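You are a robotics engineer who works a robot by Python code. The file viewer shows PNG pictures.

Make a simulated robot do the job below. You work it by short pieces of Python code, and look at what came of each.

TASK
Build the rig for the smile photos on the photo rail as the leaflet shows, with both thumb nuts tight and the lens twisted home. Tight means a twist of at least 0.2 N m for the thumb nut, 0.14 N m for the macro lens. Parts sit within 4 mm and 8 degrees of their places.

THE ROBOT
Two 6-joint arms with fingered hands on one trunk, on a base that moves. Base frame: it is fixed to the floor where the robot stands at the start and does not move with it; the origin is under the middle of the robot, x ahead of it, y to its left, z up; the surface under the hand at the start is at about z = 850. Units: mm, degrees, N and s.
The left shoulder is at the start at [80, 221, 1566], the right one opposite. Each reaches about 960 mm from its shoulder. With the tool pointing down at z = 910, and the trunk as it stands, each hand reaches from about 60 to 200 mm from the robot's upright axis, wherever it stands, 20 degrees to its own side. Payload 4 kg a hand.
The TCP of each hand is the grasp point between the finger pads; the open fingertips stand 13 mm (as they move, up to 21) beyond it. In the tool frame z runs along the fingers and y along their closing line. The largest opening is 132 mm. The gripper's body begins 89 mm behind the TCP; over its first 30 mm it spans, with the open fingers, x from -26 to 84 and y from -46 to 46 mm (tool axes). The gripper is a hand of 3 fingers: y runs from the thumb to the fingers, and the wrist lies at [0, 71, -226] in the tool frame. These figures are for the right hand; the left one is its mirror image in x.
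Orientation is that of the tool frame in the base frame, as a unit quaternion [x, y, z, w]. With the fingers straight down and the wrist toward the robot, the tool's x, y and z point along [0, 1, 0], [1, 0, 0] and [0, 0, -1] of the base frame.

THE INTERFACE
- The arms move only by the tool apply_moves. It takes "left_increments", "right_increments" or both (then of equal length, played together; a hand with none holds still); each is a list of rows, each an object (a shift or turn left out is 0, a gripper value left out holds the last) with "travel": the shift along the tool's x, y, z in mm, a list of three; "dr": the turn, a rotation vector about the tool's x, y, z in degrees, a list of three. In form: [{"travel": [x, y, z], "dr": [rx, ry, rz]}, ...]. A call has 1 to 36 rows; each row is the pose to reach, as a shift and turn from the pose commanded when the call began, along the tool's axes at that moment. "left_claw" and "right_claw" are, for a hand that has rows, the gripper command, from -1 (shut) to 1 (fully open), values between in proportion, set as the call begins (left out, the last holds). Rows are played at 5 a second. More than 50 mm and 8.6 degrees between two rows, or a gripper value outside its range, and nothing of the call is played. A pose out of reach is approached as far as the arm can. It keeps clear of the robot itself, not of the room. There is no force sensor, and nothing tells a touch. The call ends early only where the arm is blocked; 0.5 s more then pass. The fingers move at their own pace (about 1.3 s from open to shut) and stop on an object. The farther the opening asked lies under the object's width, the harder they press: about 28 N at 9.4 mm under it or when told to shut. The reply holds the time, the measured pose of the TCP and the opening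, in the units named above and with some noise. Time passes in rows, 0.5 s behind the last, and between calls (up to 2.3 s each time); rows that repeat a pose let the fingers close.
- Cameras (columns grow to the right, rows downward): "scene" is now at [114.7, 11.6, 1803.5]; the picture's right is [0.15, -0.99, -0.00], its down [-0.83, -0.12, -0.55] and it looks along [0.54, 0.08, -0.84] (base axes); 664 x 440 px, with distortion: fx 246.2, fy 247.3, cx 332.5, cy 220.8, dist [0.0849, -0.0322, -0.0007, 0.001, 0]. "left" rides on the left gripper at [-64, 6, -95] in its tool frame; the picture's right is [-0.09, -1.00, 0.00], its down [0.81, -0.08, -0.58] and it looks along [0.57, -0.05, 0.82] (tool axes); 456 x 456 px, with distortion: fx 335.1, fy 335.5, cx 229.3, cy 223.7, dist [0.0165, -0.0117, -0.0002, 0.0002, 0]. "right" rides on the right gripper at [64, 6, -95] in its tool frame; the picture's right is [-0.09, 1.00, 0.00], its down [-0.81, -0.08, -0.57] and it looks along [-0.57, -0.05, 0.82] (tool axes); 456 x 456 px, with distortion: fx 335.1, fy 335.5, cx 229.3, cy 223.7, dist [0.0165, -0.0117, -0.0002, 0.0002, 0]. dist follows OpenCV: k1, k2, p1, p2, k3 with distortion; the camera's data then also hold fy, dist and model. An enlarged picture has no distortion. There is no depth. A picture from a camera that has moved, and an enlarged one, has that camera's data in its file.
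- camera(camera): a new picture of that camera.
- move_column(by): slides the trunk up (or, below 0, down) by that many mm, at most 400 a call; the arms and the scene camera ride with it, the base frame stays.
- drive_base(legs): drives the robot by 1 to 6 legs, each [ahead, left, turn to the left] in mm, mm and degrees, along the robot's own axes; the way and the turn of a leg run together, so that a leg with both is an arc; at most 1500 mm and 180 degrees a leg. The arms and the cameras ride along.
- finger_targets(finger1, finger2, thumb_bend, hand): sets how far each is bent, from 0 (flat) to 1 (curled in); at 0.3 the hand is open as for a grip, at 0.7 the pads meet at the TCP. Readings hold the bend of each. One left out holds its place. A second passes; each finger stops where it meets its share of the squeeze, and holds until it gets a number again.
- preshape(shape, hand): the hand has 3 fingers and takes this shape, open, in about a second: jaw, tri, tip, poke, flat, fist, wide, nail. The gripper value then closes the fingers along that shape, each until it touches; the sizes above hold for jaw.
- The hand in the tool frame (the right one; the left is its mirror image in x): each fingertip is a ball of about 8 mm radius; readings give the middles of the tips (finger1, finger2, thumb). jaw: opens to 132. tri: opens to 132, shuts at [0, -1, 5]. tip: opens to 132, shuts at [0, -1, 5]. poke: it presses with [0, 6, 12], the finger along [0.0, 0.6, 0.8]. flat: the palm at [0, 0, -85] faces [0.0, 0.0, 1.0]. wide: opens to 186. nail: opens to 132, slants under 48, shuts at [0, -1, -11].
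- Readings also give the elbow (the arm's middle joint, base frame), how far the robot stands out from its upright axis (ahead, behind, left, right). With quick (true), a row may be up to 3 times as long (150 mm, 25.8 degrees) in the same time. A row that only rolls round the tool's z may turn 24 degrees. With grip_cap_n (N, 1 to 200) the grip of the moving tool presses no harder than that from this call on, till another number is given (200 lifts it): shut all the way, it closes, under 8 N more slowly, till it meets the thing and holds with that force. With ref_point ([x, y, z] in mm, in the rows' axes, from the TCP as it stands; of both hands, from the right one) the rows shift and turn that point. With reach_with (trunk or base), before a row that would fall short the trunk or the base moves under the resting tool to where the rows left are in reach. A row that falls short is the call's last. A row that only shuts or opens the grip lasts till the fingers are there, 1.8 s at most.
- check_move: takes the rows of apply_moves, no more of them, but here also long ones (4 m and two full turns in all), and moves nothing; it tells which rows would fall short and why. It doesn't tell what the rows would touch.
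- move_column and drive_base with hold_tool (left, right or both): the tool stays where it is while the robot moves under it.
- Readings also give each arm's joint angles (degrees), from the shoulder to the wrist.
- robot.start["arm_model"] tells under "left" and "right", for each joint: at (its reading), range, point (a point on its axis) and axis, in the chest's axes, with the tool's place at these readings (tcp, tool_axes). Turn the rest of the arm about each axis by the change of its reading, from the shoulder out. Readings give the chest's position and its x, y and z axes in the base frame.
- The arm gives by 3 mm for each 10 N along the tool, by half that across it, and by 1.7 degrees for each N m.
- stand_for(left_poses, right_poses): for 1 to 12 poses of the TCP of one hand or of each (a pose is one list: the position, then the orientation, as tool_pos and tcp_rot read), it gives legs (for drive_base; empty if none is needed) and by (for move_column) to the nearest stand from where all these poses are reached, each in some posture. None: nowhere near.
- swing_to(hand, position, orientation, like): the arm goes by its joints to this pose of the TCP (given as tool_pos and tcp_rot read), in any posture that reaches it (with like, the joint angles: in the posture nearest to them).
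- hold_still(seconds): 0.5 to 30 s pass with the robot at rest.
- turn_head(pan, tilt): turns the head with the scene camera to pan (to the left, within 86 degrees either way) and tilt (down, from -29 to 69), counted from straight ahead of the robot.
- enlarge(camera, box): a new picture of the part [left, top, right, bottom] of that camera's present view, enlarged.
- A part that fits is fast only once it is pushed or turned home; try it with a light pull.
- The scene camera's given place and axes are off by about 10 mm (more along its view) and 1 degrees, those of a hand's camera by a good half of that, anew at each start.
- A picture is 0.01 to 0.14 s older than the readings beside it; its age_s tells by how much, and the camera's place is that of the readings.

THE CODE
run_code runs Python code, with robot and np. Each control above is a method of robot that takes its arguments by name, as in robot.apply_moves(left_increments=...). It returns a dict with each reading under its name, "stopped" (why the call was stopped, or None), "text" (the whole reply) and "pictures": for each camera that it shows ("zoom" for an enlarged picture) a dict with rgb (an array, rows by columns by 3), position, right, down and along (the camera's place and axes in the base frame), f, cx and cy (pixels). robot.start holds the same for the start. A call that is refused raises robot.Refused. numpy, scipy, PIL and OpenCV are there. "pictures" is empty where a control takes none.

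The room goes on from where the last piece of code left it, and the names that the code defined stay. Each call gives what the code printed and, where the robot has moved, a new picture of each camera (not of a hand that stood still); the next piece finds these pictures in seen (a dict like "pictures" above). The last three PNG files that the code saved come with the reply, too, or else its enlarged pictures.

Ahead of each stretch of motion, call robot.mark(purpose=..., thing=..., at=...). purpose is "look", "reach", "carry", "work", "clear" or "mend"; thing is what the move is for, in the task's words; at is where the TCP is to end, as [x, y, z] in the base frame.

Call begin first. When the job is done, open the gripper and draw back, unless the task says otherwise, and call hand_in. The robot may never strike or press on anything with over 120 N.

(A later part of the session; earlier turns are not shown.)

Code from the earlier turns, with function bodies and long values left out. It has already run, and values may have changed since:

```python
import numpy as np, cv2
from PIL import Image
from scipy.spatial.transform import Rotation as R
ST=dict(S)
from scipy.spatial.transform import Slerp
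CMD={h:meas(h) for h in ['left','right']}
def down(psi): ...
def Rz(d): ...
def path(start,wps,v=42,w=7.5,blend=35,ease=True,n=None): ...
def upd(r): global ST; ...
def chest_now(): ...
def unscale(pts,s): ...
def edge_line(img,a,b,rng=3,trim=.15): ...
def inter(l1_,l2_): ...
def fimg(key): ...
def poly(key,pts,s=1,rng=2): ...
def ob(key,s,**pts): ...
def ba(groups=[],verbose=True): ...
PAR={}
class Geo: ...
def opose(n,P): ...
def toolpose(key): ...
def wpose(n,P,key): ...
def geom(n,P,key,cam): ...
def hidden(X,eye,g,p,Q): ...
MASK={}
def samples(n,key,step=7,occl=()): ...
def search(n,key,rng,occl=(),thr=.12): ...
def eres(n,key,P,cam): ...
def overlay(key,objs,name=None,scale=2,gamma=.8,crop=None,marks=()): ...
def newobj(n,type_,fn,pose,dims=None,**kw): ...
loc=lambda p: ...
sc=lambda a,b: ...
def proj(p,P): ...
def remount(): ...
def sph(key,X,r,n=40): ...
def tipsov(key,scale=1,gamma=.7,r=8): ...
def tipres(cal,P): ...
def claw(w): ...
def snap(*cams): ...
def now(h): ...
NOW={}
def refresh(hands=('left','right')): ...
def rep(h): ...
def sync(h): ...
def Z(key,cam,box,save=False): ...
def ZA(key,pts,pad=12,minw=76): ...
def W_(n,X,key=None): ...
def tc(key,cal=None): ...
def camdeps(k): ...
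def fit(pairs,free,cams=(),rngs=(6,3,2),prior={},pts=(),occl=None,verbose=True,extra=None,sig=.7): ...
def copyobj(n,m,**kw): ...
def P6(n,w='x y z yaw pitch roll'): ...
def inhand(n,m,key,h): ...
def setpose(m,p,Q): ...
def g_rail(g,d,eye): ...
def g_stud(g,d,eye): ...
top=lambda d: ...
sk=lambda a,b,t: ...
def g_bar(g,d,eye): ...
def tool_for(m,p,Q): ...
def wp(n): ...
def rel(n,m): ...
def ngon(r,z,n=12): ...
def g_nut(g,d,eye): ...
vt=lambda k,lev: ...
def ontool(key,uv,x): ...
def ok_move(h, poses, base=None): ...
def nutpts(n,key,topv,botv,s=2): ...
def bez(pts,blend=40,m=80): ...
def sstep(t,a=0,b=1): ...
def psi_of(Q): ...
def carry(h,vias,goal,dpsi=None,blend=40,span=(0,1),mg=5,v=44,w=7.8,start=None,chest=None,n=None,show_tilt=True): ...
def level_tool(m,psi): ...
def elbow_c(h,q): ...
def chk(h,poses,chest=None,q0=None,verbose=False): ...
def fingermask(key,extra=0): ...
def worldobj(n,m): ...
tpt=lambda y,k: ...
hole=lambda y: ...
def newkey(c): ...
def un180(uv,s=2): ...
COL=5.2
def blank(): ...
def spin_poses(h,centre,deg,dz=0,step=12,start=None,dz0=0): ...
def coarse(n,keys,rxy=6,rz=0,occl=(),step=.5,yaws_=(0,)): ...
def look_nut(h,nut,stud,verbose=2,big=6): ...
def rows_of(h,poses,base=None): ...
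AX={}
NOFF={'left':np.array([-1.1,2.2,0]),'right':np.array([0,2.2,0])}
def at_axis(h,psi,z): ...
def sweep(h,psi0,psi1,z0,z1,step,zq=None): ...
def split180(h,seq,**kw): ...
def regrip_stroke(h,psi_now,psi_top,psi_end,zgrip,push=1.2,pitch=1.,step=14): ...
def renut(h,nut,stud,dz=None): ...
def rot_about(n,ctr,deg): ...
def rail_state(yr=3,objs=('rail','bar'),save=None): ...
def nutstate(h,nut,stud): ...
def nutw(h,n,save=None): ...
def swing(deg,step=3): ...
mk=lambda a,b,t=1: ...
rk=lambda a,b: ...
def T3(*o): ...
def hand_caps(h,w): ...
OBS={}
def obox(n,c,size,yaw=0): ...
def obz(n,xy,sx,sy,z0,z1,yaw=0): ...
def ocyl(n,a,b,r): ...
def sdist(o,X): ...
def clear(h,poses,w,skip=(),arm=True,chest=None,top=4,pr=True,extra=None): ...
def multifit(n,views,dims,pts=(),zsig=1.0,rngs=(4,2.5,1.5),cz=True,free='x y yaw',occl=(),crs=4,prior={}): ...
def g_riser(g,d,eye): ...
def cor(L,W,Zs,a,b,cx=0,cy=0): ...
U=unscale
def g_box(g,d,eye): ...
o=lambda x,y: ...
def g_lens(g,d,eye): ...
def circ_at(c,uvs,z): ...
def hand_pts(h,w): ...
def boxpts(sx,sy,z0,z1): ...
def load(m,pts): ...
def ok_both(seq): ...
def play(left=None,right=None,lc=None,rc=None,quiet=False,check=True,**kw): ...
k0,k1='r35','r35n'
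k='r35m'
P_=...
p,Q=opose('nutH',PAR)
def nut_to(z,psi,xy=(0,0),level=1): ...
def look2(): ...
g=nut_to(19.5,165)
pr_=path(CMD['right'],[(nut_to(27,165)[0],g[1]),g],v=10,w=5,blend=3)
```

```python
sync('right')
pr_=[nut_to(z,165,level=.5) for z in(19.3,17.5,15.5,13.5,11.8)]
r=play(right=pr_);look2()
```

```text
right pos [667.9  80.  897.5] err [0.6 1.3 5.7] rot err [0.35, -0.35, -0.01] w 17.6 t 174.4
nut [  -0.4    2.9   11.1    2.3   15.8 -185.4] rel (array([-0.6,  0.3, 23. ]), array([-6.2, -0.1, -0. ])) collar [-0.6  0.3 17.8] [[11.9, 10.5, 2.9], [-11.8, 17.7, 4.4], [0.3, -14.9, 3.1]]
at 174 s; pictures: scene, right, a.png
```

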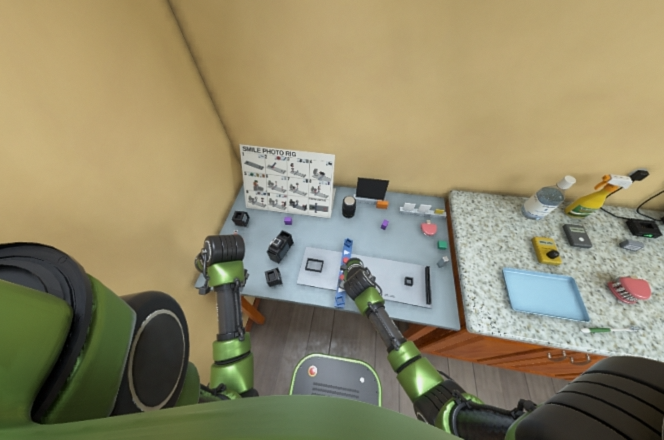

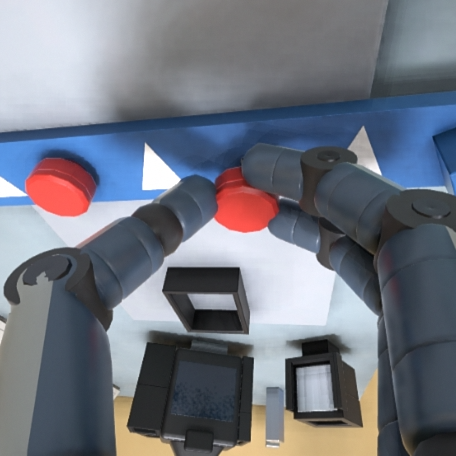

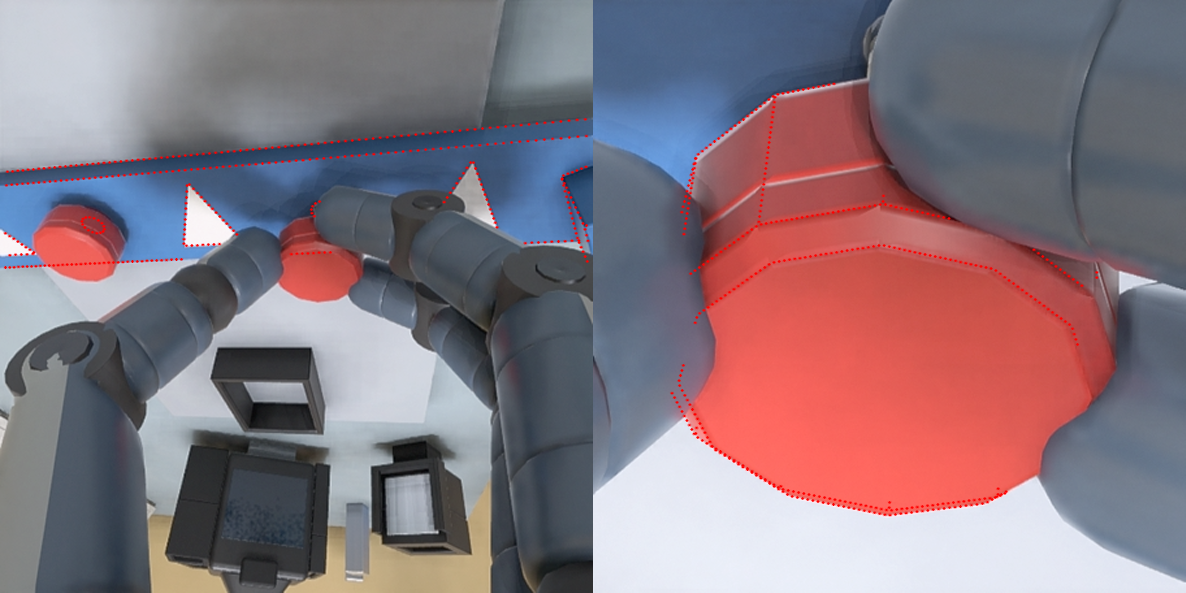

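```python
p,Q=CMD['right'];a_=Rz(PAR['barL.yaw'])@np.array([2.1,-.2,0])
pr_=[(p+[0,0,5],Q),(p+a_*.6+[0,0,6],Q),(p+a_+[0,0,5.5],Q),(p+a_+[0,0,3],Q),(p+a_+[0,0,1],Q)]
r=play(right=pr_);look2()
```

```text
right pos [668.   77.9 893.7] err [1.3 1.2 0.9] rot err [0.28, -0.1, 0.13] w 17.0 t 175.8
nut [  -0.6    3.5   12.1    1.4   16.5 -186.3] rel (array([ 1.4, -0.5, 18.2]), array([-5.5, -1. , -0.8])) collar [ 1.5 -0.6 13. ] [[11.9, 10.5, 2.9], [-11.8, 17.7, 4.4], [0.3, -14.9, 3.1]]
at 176 s; pictures: scene, right, a.png
```

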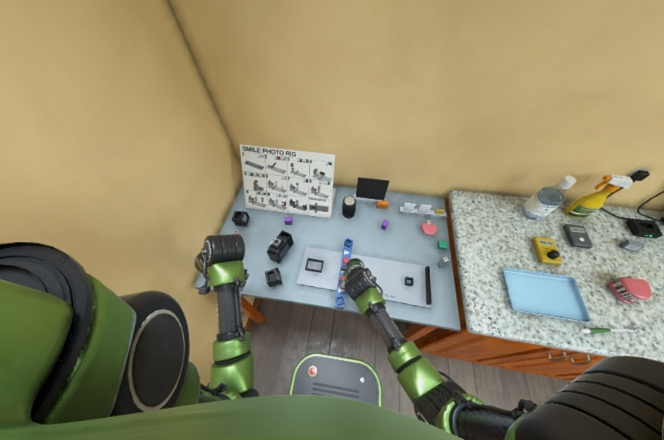

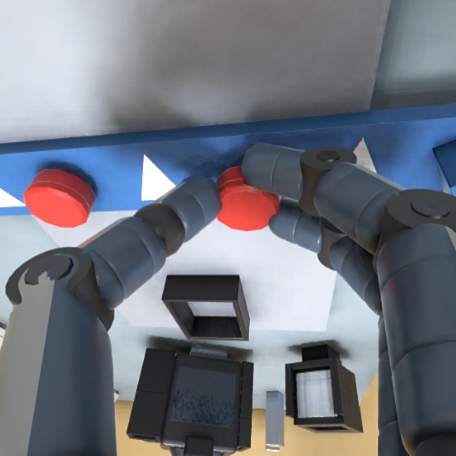

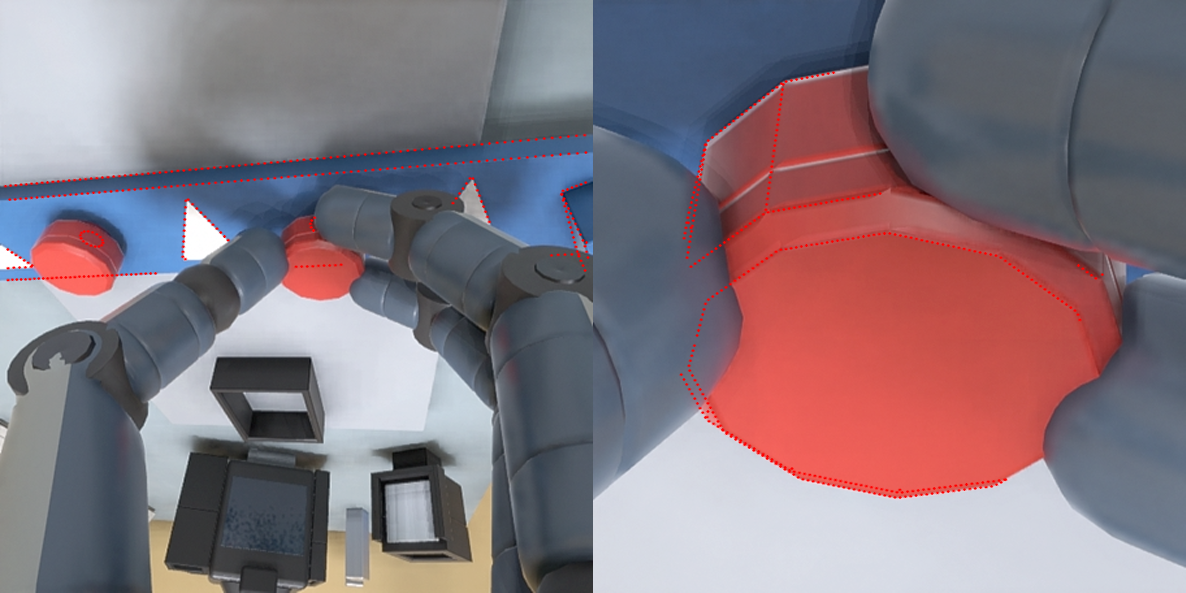

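```python
robot.mark(purpose='work',thing='thumb nut',at=[668,84,892])
worldobj('nutH','nutN');sb=W_('stB',[0,0,0]);setpose('nutN',sb+[0,0,11.7+COL],Rz(PAR['nutN.yaw']))
AX['right']=sb[:2];NOFF['right']=np.array([0,2.2,0]);zg=PAR['nutN.z']+10
p,Q=CMD['right'];g=at_axis('right',190,zg)
pr_=[(p,Q)]+path(CMD['right'],[(p+[0,0,10],Q),(g[0]+[0,0,11],g[1])],v=8,blend=2,ease=False)+[(g[0]+[0,0,4],g[1]),g]
chk('right',pr_)
r=play(right=pr_,rc=claw(40));print(r['right_fingertips'])
nutw('right','nutN','a.png')
k0=newkey('right');Z(k0,'right',[0,0,456,456]);fingermask(k0);coarse('barL',[k0],4,2,occl=['barL','nutN']);fit([('barL',k0)],P6('barL','x y z yaw'),rngs=(3,2,1.5),occl=['barL','nutN']);print(rel('nutN','stB'))
```

```text
right rows 9 min margin 13 at 6 max step 9 elbow 248 minJ4 79 end q [ -34.7    1.2    0.    79.1  -13.7  -41.7 -158.6]
right pos [669.1  85.5 890.1] err [-0.6  1.7 -0.4] rot err [0.14, -0.18, -0.02] w 40.4 t 178.9
[[11.7, 28.0, 4.8], [-12.1, 28.2, 6.1], [0.1, -28.7, 4.0]]
nut [667.05, 83.27, 880.68, -107.6] in hand [1.9 2.4 9.4] err(tool) [-1.8  0.3  0.4] twist -0.02 [[11.7, 28.0, 4.8], [-12.1, 28.2, 6.1], [0.1, -28.7, 4.0]]
barL.x=705.71(0.10)  barL.y=75.30(0.08)  barL.z=863.26(0.22)  barL.yaw=-101.61(0.05)
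barL/r_63 n149 m0.08
(array([ 0.4,  0.2, 17.4]), array([-6.,  0.,  0.]))
at 179 s; pictures: scene, right, a.png
```

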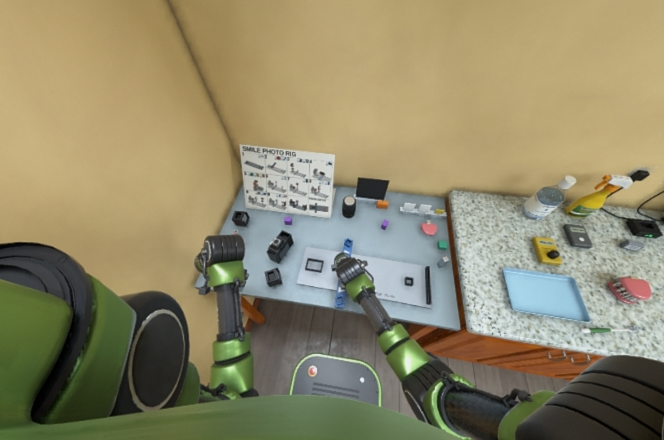

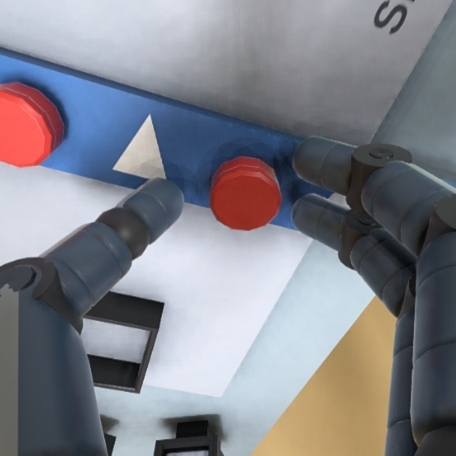

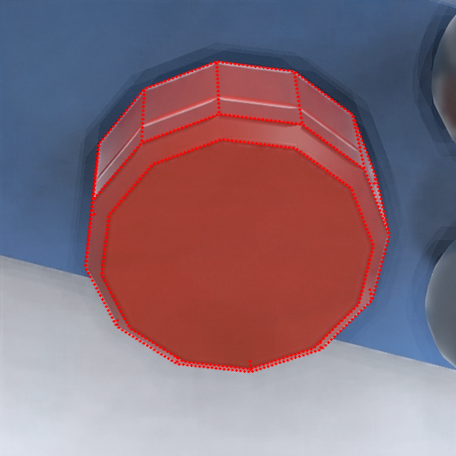

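```python
AX['right']=W_('nutN',[0,0,0])[:2]+[.2,.3]
def stroke(h,psi0,psi1,z,push=1.,pitch=1.,step=14,w=11):
    st=sweep(h,psi0,psi1,z-push,z-push-pitch*abs(psi1-psi0)/360,step)
    return play(**{h:[CMD[h]]+st,h[0]+'c':claw(w)})
def windback(h,psi0,psi1,zg,lift=11):
    z0=CMD[h][0][2]
    seq=[CMD[h],at_axis(h,psi0,z0+lift*.5),at_axis(h,psi0+3,zg+lift)]+sweep(h,psi0+3,psi1,zg+lift,zg+lift,19)+[at_axis(h,psi1,zg+4),at_axis(h,psi1,zg)]
    return play(**{h:seq,h[0]+'c':claw(40)},quiet=True)
def nut_height(h,n):
    nutw(h,n,'a.png')
    k0=newkey(h);Z(k0,h,[0,0,456,456]);fingermask(k0);coarse('barL',[k0],4,2,occl=['barL',n]);fit([('barL',k0)],P6('barL','x y z yaw'),rngs=(3,2,1.5),occl=['barL',n],verbose=False)
    print('over bar %.2f'%(rel(n,'stB')[0][2]-COL-7.5),'xy',rel(n,'stB')[0][:2],'bar',np.round([PAR[q] for q in P6('barL','x y z yaw')],1))
r=stroke('right',190,-140,zg,push=2);nut_height('right','nutN')
```

```text
right pos [668.2  86.7 888.9] err [-0.7  1.7  1.2] rot err [-0.09, -0.04, -0.14] w 17.9 t 185.4
nut [667.79, 83.29, 881.41, -95.62] in hand [2.3 2.5 7.5] err(tool) [-1.7 -0.5 -1.2] twist -0.14 [[11.4, 16.7, 4.8], [-12.2, 14.7, 4.6], [-0.4, -16.2, 2.5]]
over bar 3.89 xy [0.4 0.6] bar [ 706.1   75.3  864.8 -101.6]
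at 185 s; pictures: scene, right, a.png
```

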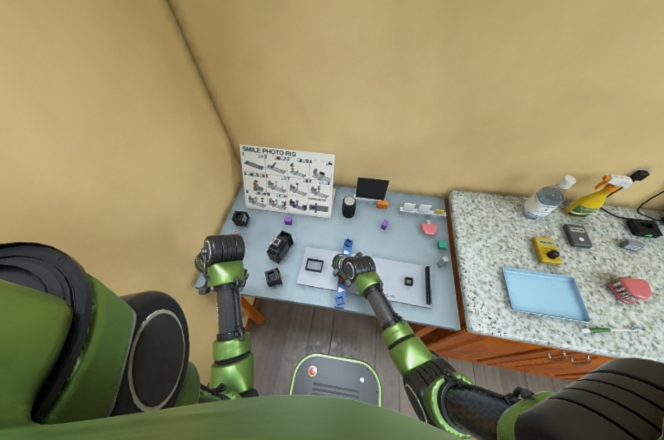

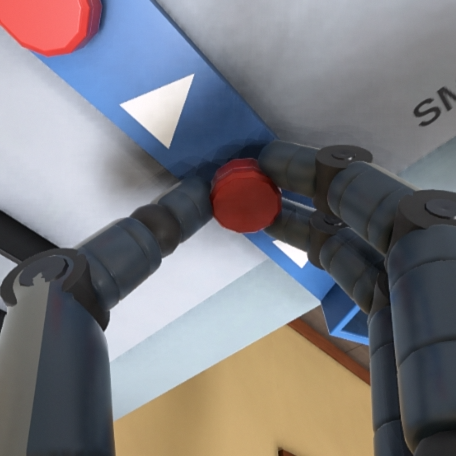

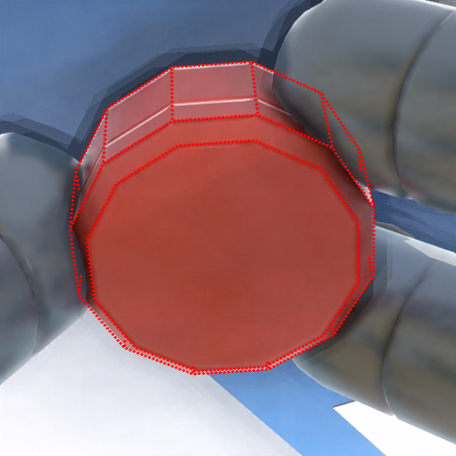

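```python
zg=890.3
r=windback('right',-140,190,zg);rail_state(1)
assert abs(PAR['rail.yaw']+102.53)<.6
r=stroke('right',190,-140,zg,push=1);nut_height('right','nutN')
```

```text
rail [705.77, 78.41, -102.54] score 0.99
right pos [668.2  88.3 887.4] err [-0.7  3.3 -1. ] rot err [0.67, 0.13, -0.21] w 19.7 t 197.6
nut [668.52, 83.07, 878.78, -94.13] in hand [4.3 3.1 8.5] err(tool) [-3.  -1.5  1. ] twist -0.21 [[11.9, 17.3, 4.5], [-11.8, 13.3, 3.4], [0.2, -15.0, 2.1]]
over bar 3.01 xy [0.4 0.6] bar [ 706.8   75.2  863.1 -101.6]
at 198 s; pictures: scene, a.png
```

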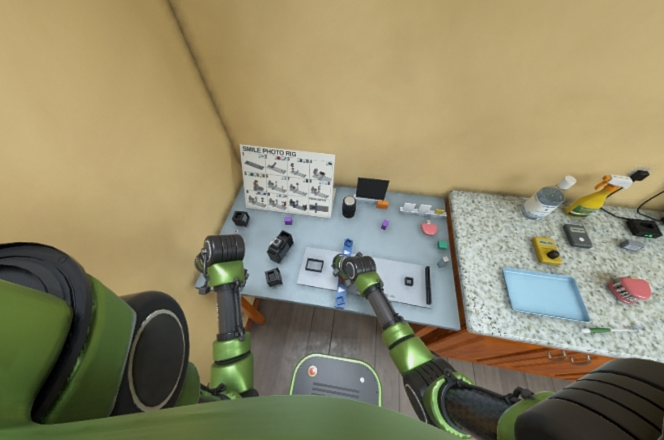

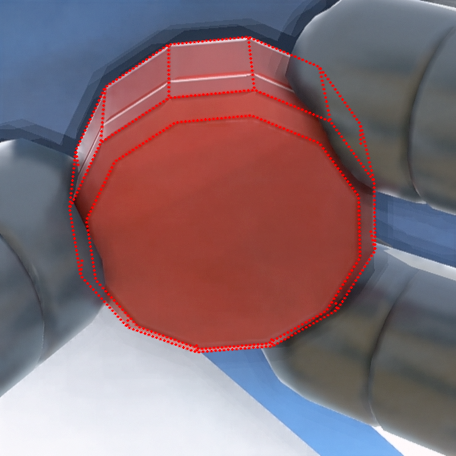

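```python
zg=889.4
r=windback('right',-140,190,zg);rail_state(1)
assert abs(PAR['rail.yaw']+102.53)<.6
r=stroke('right',190,-140,zg,push=.7);nut_height('right','nutN')
```

```text
rail [705.74, 78.46, -102.54] score 0.99
right pos [669.6  85.4 888.3] err [0.6 0.4 0.5] rot err [0.06, -0.4, -0.18] w 20.5 t 210.3
nut [668.63, 82.26, 879.34, -94.64] in hand [1.8 2.8 8.9] err(tool) [ 0.1 -0.8 -0.5] twist -0.18 [[11.7, 16.7, 3.9], [-12.1, 16.8, 4.3], [0.3, -16.2, 2.9]]
over bar 2.03 xy [0.4 0.5] bar [ 707.    74.2  864.6 -101.7]
at 210 s; pictures: scene, a.png
```

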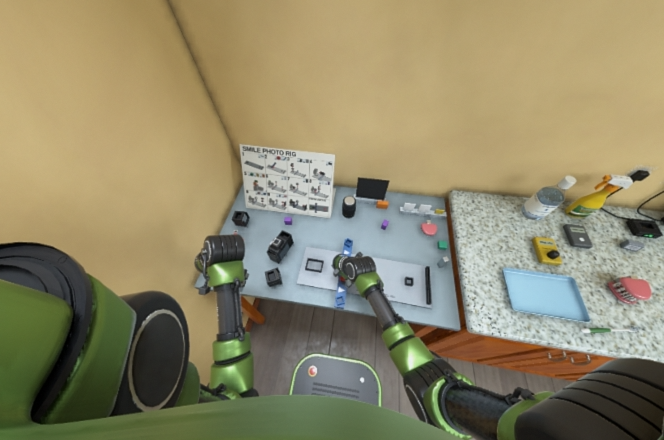

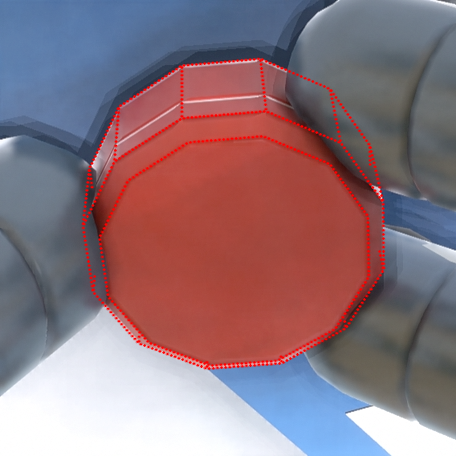

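```python
import inspect
names=[k for k,v in globals().items() if inspect.isfunction(v)]
robot.mark(purpose='work',thing='thumb nut',at=[float(v) for v in at_axis('right',-140,887)[0]])
zg=888.5
windback('right',-140,190,zg); rail_state(1); stroke('right',190,-110,zg,push=.7); nut_height('right','nutN')
```

```text
rail [705.81, 78.43, -102.54] score 0.99
right pos [668.1  87.  886.4] err [ 0.1  1.3 -0.6] rot err [0.42, -0.2, -0.44] w 16.7 t 222.1
nut [669.36, 83.5, 878.02, -91.3] in hand [2.4 2.9 8.3] err(tool) [-0.4 -1.3  0.6] twist -0.44 [[11.8, 16.0, 4.9], [-11.9, 15.4, 4.6], [-0.3, -15.2, 3.5]]
over bar 1.25 xy [0.2 0.7] bar [ 707.5   75.5  864.1 -101.5]
at 222 s; pictures: scene, right, a.png
```

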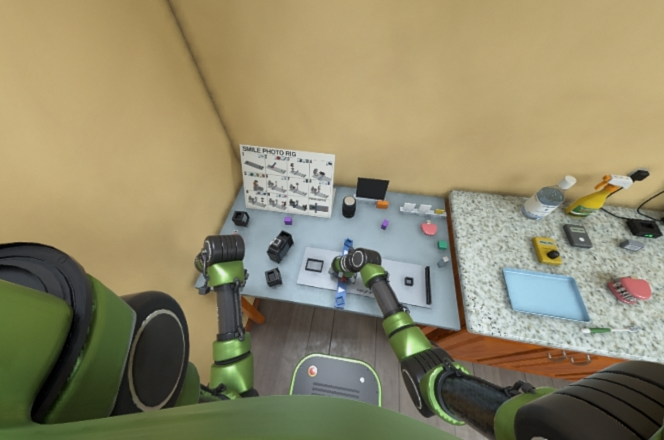

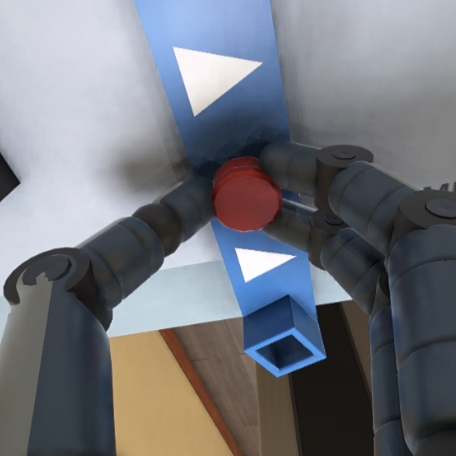

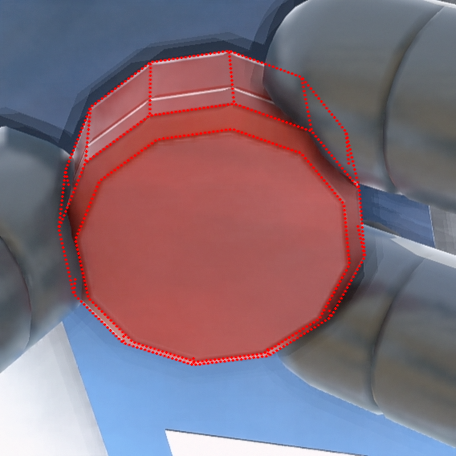

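```python
print(NOFF,AX,CMD['right'][0])
zg=887.7
windback('right',-110,190,zg); rail_state(1)
play(right=[CMD['right']]*2,rc=claw(8),quiet=True); nutw('right','nutN')
stroke('right',190,130,zg,push=.5,w=8); nutw('right','nutN','a.png')
```

```text
{'left': array([1.5, 2.5, 0. ]), 'right': array([0. , 2.2, 0. ])} {'left': array([745.3,  67. ]), 'right': array([667.3,  83.6])} [668.   85.6 887. ]
rail [705.77, 78.5, -102.54] score 0.99
nut [667.77, 82.41, 877.28, -92.36] in hand [1.5 2.7 9. ] err(tool) [-0.3 -0.8  1.5] twist -0.21 [[12.0, 16.3, 5.0], [-11.6, 15.8, 5.7], [-0.2, -14.8, 2.4]]
right pos [669.1  82.3 886.7] err [ 0.4  0.4 -0.4] rot err [-0.07, -0.16, -0.13] w 17.3 t 231.5
nut [666.2, 83.48, 878.17, -93.39] in hand [1.5 2.7 8.5] err(tool) [-0.6  0.1  0.4] twist -0.13 [[12.4, 14.5, 4.8], [-11.5, 15.9, 3.9], [-0.2, -14.8, 2.4]]
at 231 s; pictures: scene, right, a.png
```

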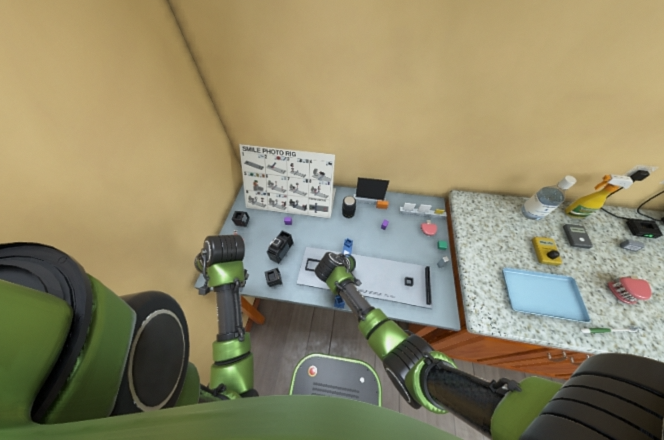

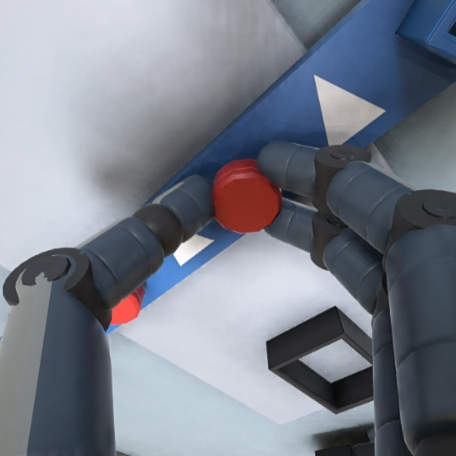

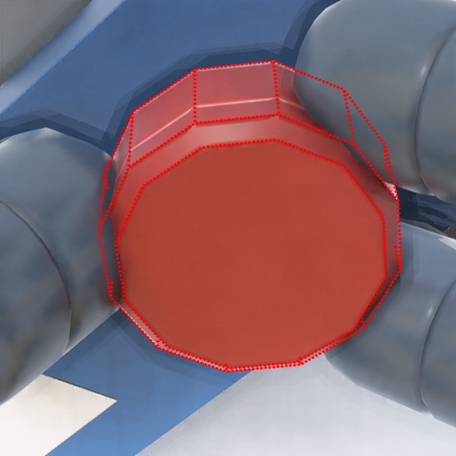

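```python
def twist(h):
    tp,T=NOW[h];c,C=CMD[h];return np.degrees(R.from_matrix(T@C.T).as_rotvec())[2]
psi=130;z=CMD['right'][0][2]
for i in range(5):
    y0=PAR['nutN.yaw']
    stroke('right',psi,psi-40,z,push=0,w=8) if False else play(right=sweep('right',psi,psi-40,z,z-.11,12),quiet=True)
    psi-=40;z-=.11;PAR['nutN.yaw']=y0-40
    nutw('right','nutN','a.png');lag=PAR['nutN.yaw']-(y0-40)
    print('psi',psi,'lag %.1f'%lag,'twist %.2f'%twist('right'))
    if abs(lag)>4 or twist('right')>.3: break
```

```text
nut [665.54, 84.26, 878.07, -133.64] in hand [1.5 2.5 8.3] err(tool) [0.2 0.4 0.5] twist 0.13 [[11.7, 14.5, 4.6], [-11.5, 15.9, 3.9], [-0.2, -14.8, 2.4]]
psi 90 lag -0.2 twist 0.13
nut [666.07, 85.09, 876.86, -173.75] in hand [1.3 2.6 8.4] err(tool) [0.6 0.  1.6] twist -0.00 [[11.7, 14.5, 4.6], [-11.5, 15.9, 3.9], [-0.2, -14.8, 2.4]]
psi 50 lag -0.1 twist -0.00
nut [667.65, 87.75, 877.16, -212.29] in hand [0.7 2.5 9.1] err(tool) [3.4 0.8 0.4] twist 0.14 [[11.7, 14.5, 4.6], [-11.5, 15.9, 3.9], [-0.2, -14.8, 2.4]]
psi 10 lag 1.5 twist 0.14
nut [667.38, 85.54, 877.02, -249.92] in hand [1.1 2.5 8.5] err(tool) [ 0.7 -1.1  1.1] twist 0.15 [[12.0, 13.9, 3.5], [-11.5, 15.9, 3.9], [-0.2, -14.8, 2.4]]
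psi -30 lag 2.4 twist 0.15
nut [668.54, 85.27, 877.87, -299.8] in hand [-2.   2.2  8.5] err(tool) [ 3.8 -1.2  0.1] twist 0.48 [[12.1, 10.4, 3.8], [-11.7, 17.8, 4.5], [-0.2, -14.8, 2.4]]
psi -70 lag -9.9 twist 0.48
at 239 s; pictures: scene, right, a.png
```

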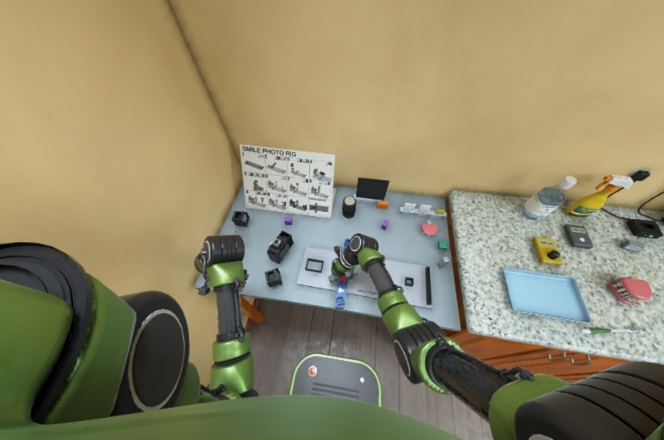

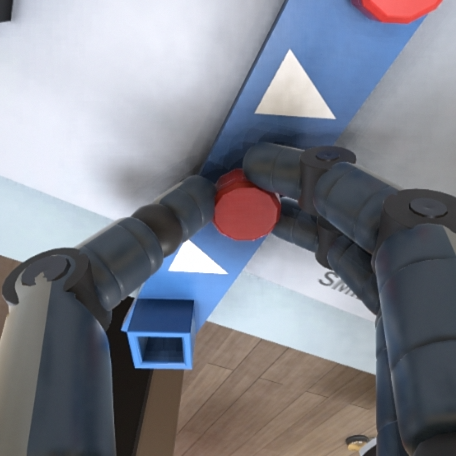

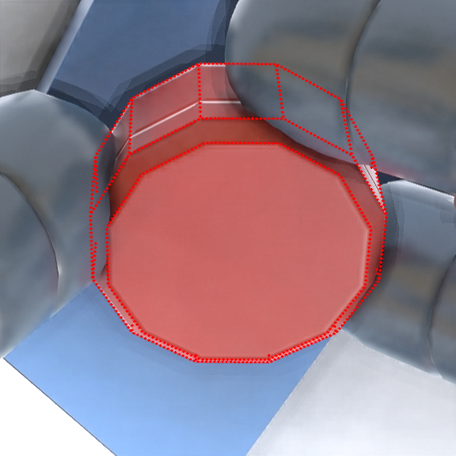

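```python
def tw_avg(h,n=6):
    v=[]
    for i in range(n):
        upd(robot.camera(camera=h)) if False else None
        refresh([h]);v.append(twist(h))
    return np.round(v,2)
print(tw_avg('right',3))
play(right=[CMD['right']]*2,rc=claw(30)); nutw('right','nutN','a.png')
```

```text
[0.5 0.5 0.5]
right pos [666.5  87.2 886.5] err [-0.   1.6  0.1] rot err [-0.08, -0.15, -0.21] w 30.2 t 240.0
nut [669.04, 85.56, 876.93, -299.53] in hand [1.8 2.4 9.6] err(tool) [ 0.5 -1.5 -0.1] twist -0.21 [[12.0, 24.2, 6.5], [-12.0, 22.5, 4.4], [-0.1, -24.3, 3.6]]
at 240 s; pictures: scene, right, a.png
```

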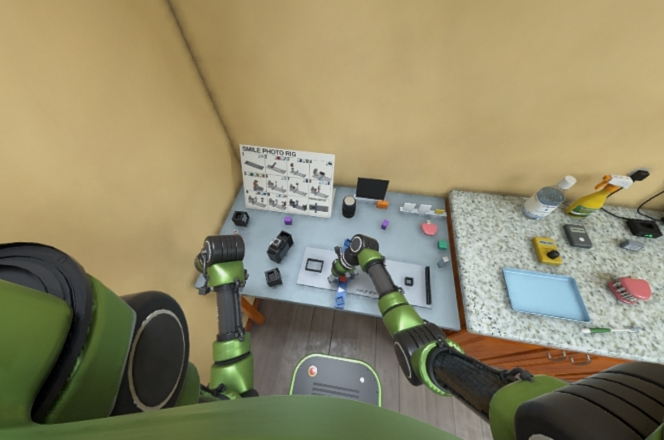

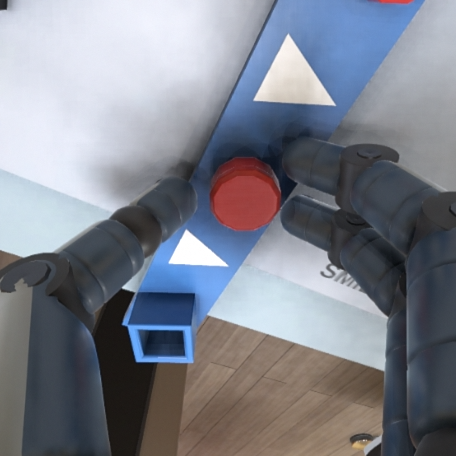

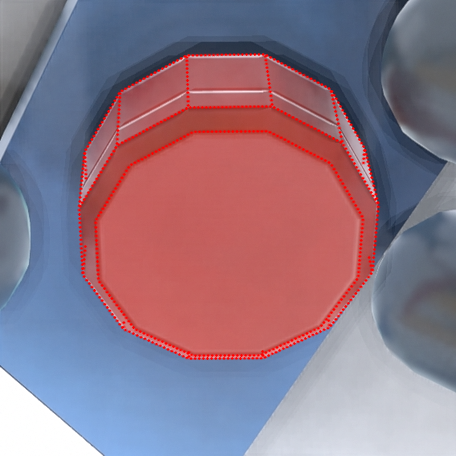

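```python
play(right=[CMD['right']]*2,rc=claw(8),quiet=True); nutw('right','nutN')
z=CMD['right'][0][2];psi=-70
for i in range(2):
    play(right=sweep('right',psi,psi-10,z,z,6),quiet=True);psi-=10
    nutw('right','nutN','a.png')
```

```text
nut [669.23, 86.11, 877.77, -299.33] in hand [2.  2.8 8.4] err(tool) [ 0.7 -2.4  0.3] twist -0.31 [[11.8, 16.4, 4.5], [-12.1, 16.0, 4.2], [0.0, -15.0, 2.1]]
nut [668.64, 85.28, 877.77, -300.04] in hand [1.7 3.1 8.2] err(tool) [-0.1 -2.3  0.5] twist 0.52 [[11.8, 16.4, 4.5], [-12.5, 16.3, 4.4], [0.0, -15.0, 2.1]]
nut [669.06, 85.36, 878.43, -307.27] in hand [1.6 3.1 8.6] err(tool) [ 0.2 -2.7 -0.5] twist 0.24 [[12.1, 15.2, 3.6], [-12.5, 16.3, 4.4], [0.0, -15.0, 2.1]]
at 244 s; pictures: scene, right, a.png
```

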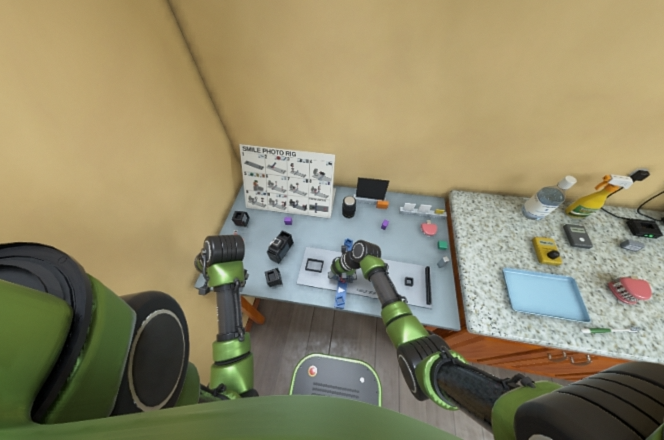

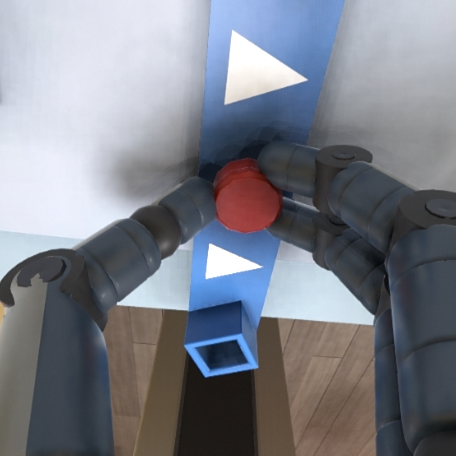

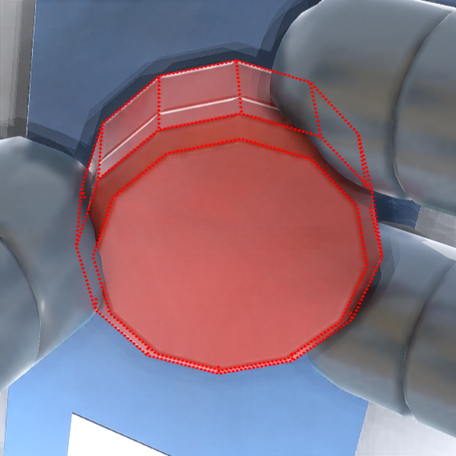

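```python
play(right=sweep('right',psi,psi-10,z,z,6),quiet=True);psi-=10
nutw('right','nutN','a.png')
print(psi, chest_now()[0])
```

```text
nut [669.11, 84.4, 877.52, -314.96] in hand [1.6 3.1 8.6] err(tool) [ 0.  -2.   0.4] twist 0.54 [[12.1, 15.2, 3.6], [-12.4, 16.5, 4.7], [0.0, -15.0, 2.1]]
-100 [ 224.   145.1 1584. ]
at 245 s; pictures: scene, right, a.png
```

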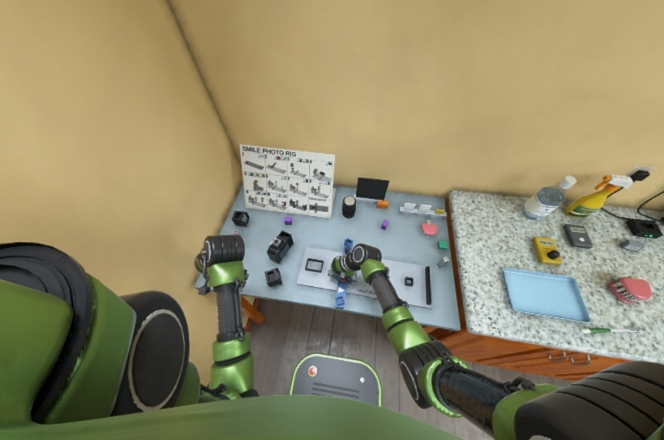

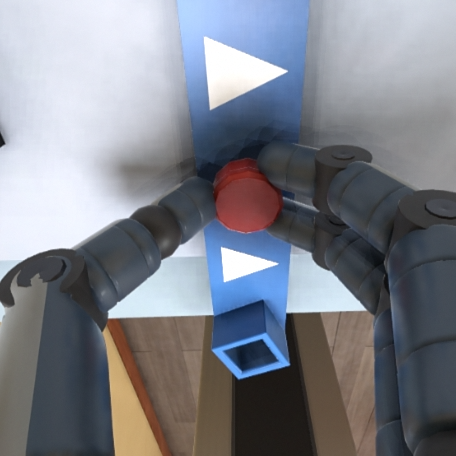

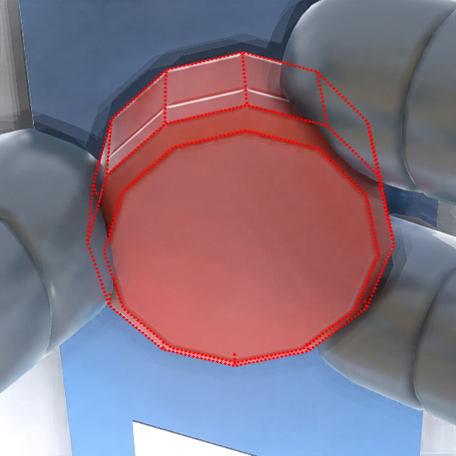

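```python
robot.mark(purpose='clear',thing='thumb nut',at=[668.,85.,905.])
p,Q=CMD['right']
play(right=[(p,Q),(p+[0,0,5],Q),(p+[0,0,18],Q)],rc=claw(44)); nutw('right','nutN','a.png')
print('twist',twist('right'))
k=rail_state(1)
print({k_:round(v,2) for k_,v in PAR.items() if k_.startswith(('rail:','riser:','bar:'))})
print(W_('rail',[PAR['rail:sx'],0,0]), CMD['left'][0], opose('riserH',PAR))
print(OBS.keys())
```

```text
right pos [667.3  87.  905.7] err [-0.3  1.3  1.2] rot err [0.12, 0.04, 0.09] w 43.4 t 247.8
nut [669.02, 84.3, 877.9, -314.5] in hand [ 2.2  2.5 27.8] err(tool) [-0.5 -1.2 -1.2] twist 0.09 [[12.1, 30.2, 5.0], [-12.1, 29.9, 4.9], [-0.2, -31.4, 4.7]]
twist 0.08894299107674523
rail [705.76, 78.51, -102.54] score 0.96
{'rail:cx': np.float64(84.0), 'rail:L': np.float64(533.48), 'rail:W': np.float64(169.28), 'rail:sx': -125.6, 'rail:sL': np.float64(67.6), 'rail:sW': np.float64(47.8), 'rail:sH': np.float64(19.72), 'rail:mx': np.float64(260.9), 'rail:mW': np.float64(28.13), 'rail:mH': np.float64(21.16), 'rail:bx': np.float64(334.13), 'rail:bW': np.float64(12.11), 'rail:bL': np.float64(148.32), 'rail:bH': np.float64(23.05), 'rail:sy': 40.0, 'rail:sr': 3.0, 'rail:stH': 18.0, 'bar:W': np.float64(37.67), 'bar:L': np.float64(293.42), 'bar:T': np.float64(7.52), 'bar:sy': np.float64(124.87), 'bar:sW': np.float64(28.17), 'bar:sH': np.float64(27.31), 'bar:sa': np.float64(25.2), 'bar:hy': np.float64(39.76), 'bar:hr': np.float64(3.74), 'bar:t1': np.float64(14.41), 'bar:t0': np.float64(-12.13), 'bar:tw': np.float64(11.24), 'bar:ty': np.float64(81.94), 'riser:L': np.float64(60.07), 'riser:W': np.float64(40.33), 'riser:H1': np.float64(43.57), 'riser:RL': np.float64(68.21), 'riser:RW': np.float64(47.84), 'riser:H': np.float64(61.34)}
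[733.  201.1 862.9] [ 612.6  453.9 1081.8] (array([-1.1,  0.6, 55.8]), array([[ 0., -1., -0.],
       [-1., -0.,  0.],
       [-0.,  0., -1.]]))
dict_keys(['table', 'lens', 'backdrop', 'bstand', 'orange', 'purR', 'body', 'flashN', 'postC', 'green', 'ujaw', 'cstand', 'cards', 'postA', 'postB', 'tray', 'ljaw', 'flashF', 'purL', 'leaflet', 'wallB', 'wallL', 'counter', 'lensm'])
at 248 s; pictures: scene, right, a.png
```

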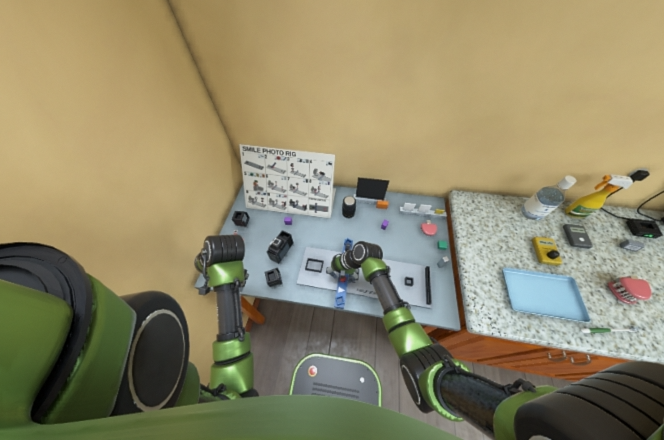

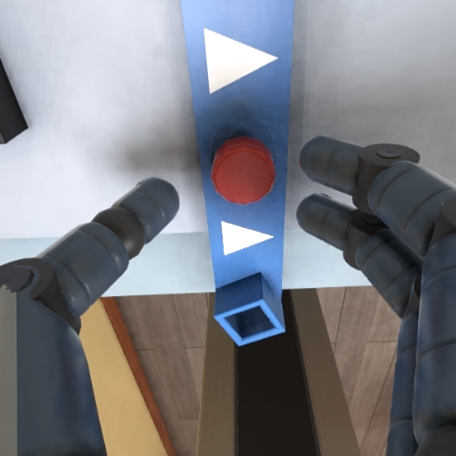

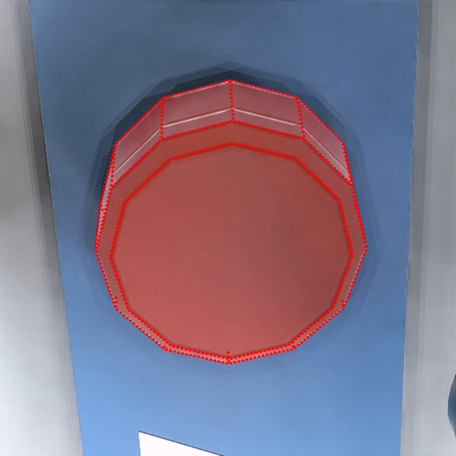

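```python
ry=PAR['rail.yaw'];S=W_('rail',[PAR['rail:sx'],0,0])
T=level_tool('riserH',ry)
hp,hQ=opose('riserH',PAR)
goalL=(S+[0,0,20+14]-T@hp,T);print(goalL[0],psi_of(T), R.from_matrix(T@hQ).as_euler('ZYX',degrees=True))
pL=carry('left',[np.r_[goalL[0][:2],1075.]],goalL,blend=70)
pR=carry('right',[np.array([668,80,1010.])],(np.array([700,-190,1080.]),down(-100)),blend=70)
chk('left',pL);chk('right',pR)
clear('left',pL,66,extra=load('riserH',boxpts(60,40,0,61)));clear('right',pR,44)
print(len(pL),len(pR))
for a,b in zip(pL,pR+[pR[-1]]*9): print(a[0].round(),b[0].round())
```

```text
[734.6 202.3 952.7] -102.54269352790915 [77.3  0.   0. ]
max lean 6
max lean 3
left rows 11 min margin 5 at 6 max step 9 elbow 213 minJ4 80 end q [-18.5   9.1   0.   80.1 -38.1 -99.7 -76.8]
right rows 10 min margin 3 at 9 max step 8 elbow 262 minJ4 80 end q [  11.6   14.2    0.    94.5   42.8 -111.7   93.4]
clear left [('table', (46.6, 'load', 10)), ('body', (71.2, 't1', 10)), ('flashN', (94.9, 't0', 10)), ('postA', (172.9, 'load', 0))]
clear right [('table', (62.6, 'f0', 0)), ('postC', (176.0, 'f0', 9)), ('flashN', (183.9, 't1', 0)), ('body', (205.6, 't1', 0))]
11 10
[ 621.  436. 1081.] [668.  85. 926.]
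[ 638.  401. 1080.] [668.  82. 969.]
[ 656.  365. 1079.] [ 670.   60. 1006.]
[ 673.  329. 1078.] [ 675.   22. 1025.]
[ 690.  294. 1077.] [ 680.  -19. 1036.]
[ 707.  258. 1076.] [ 685.  -61. 1047.]
[ 724.  224. 1066.] [ 690. -103. 1057.]
[ 734.  204. 1036.] [ 695. -144. 1068.]
[735. 202. 996.] [ 698. -175. 1076.]
[735. 202. 967.] [ 700. -190. 1080.]
[735. 202. 953.] [ 700. -190. 1080.]
at 248 s; pictures: none, as the robot has not moved
```

```python
robot.mark(purpose='carry',thing='riser',at=[float(v) for v in goalL[0]])
play(left=pL,right=pR)
kL=newkey('left');Z(kL,'left',[0,0,456,456]);fingermask(kL)
overlay(kL,['rail','riserH'],'a.png',2)
```

```text
left pos [734.9 204.  952.4] err [ 0.3  1.7 -0.3] rot err [0.1, -0.23, 0.21] w 62.3 t 251.2
right pos [ 699.9 -190.2 1080.9] err [-0.1 -0.2  0.9] rot err [-0.13, -0.19, 0.21] w 43.4 t 251.2
at 251 s; pictures: scene, right, left, a.png
```

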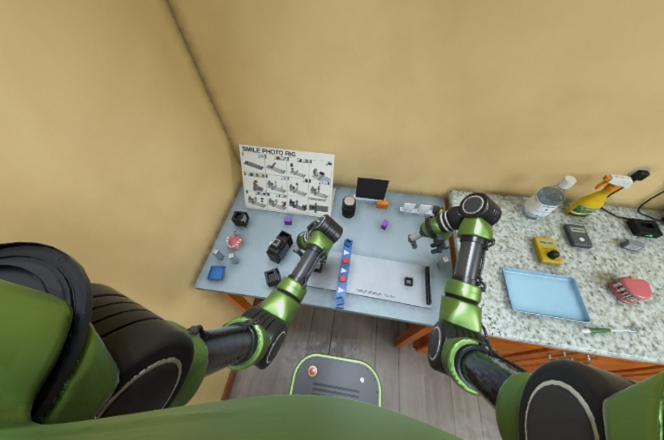

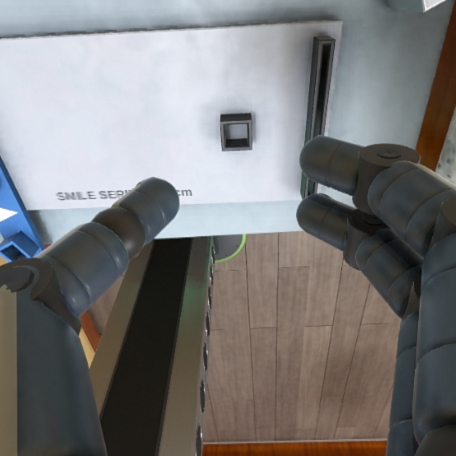

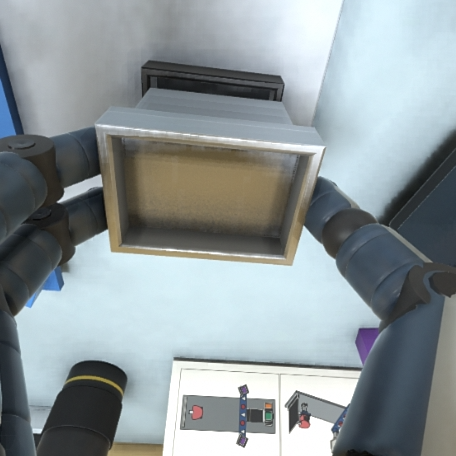

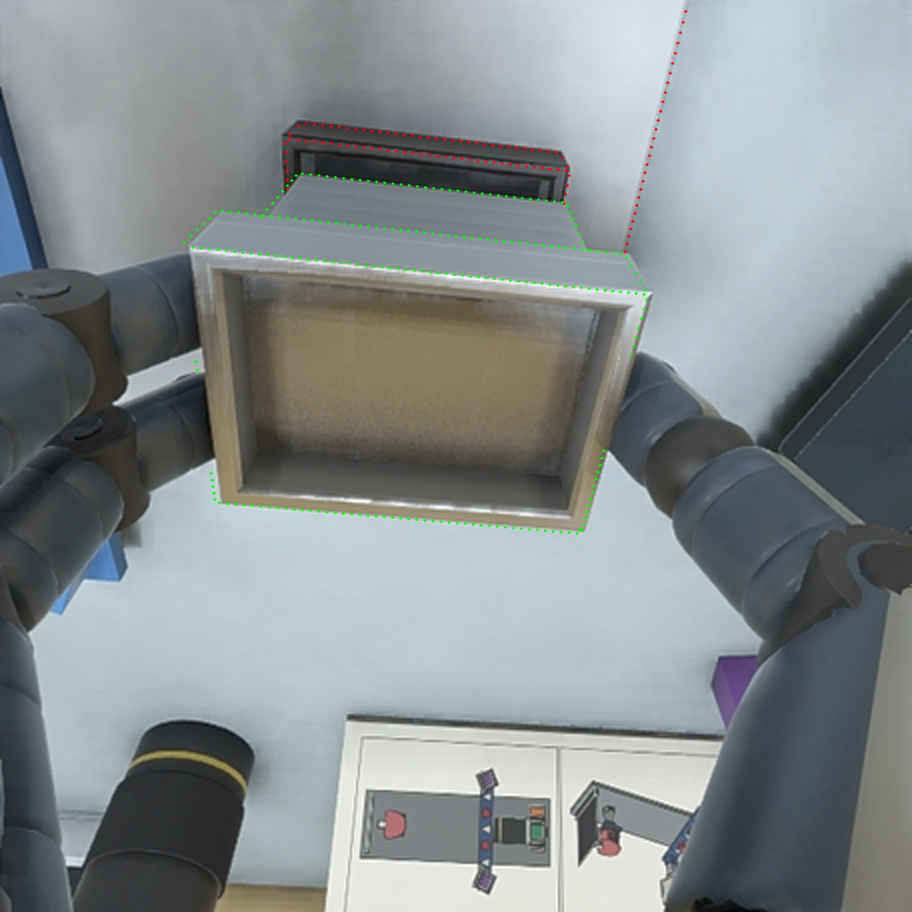

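```python
def g_sock(g,d,eye): g.frame(0,0,d('L'),d('W'),3.5,0,d('H'))
newobj('sockL','sock',g_sock,[*S,ry],dict(L=67.6,W=47.8,H=19.7))
k2=newkey('left');Z(k2,'left',[120,20,310,210]);fingermask(k2)
oc=['sockL','riserH']
fit([('riserH',kL),('riserH',k2)],P6('riserH'),rngs=(3,2,1.5),occl=oc)
fit([('sockL',k2),('sockL',kL)],P6('sockL','x y z yaw'),rngs=(4,2,1.5),occl=oc,prior={'sockL.z':(863.5,1.)})
print(rel('riserH','sockL'))
overlay(k2,oc,'a.png',2)
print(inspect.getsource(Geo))
```

```text
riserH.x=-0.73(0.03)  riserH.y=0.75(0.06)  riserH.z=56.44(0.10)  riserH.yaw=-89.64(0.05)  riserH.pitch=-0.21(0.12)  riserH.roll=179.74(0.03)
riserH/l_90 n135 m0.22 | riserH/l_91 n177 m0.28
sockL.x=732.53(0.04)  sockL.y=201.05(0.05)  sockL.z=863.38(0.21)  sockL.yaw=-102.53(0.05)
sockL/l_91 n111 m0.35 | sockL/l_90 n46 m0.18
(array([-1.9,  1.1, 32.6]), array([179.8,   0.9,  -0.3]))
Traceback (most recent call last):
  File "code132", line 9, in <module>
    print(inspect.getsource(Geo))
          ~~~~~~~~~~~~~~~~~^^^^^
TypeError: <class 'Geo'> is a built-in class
at 251 s; pictures: a.png
```

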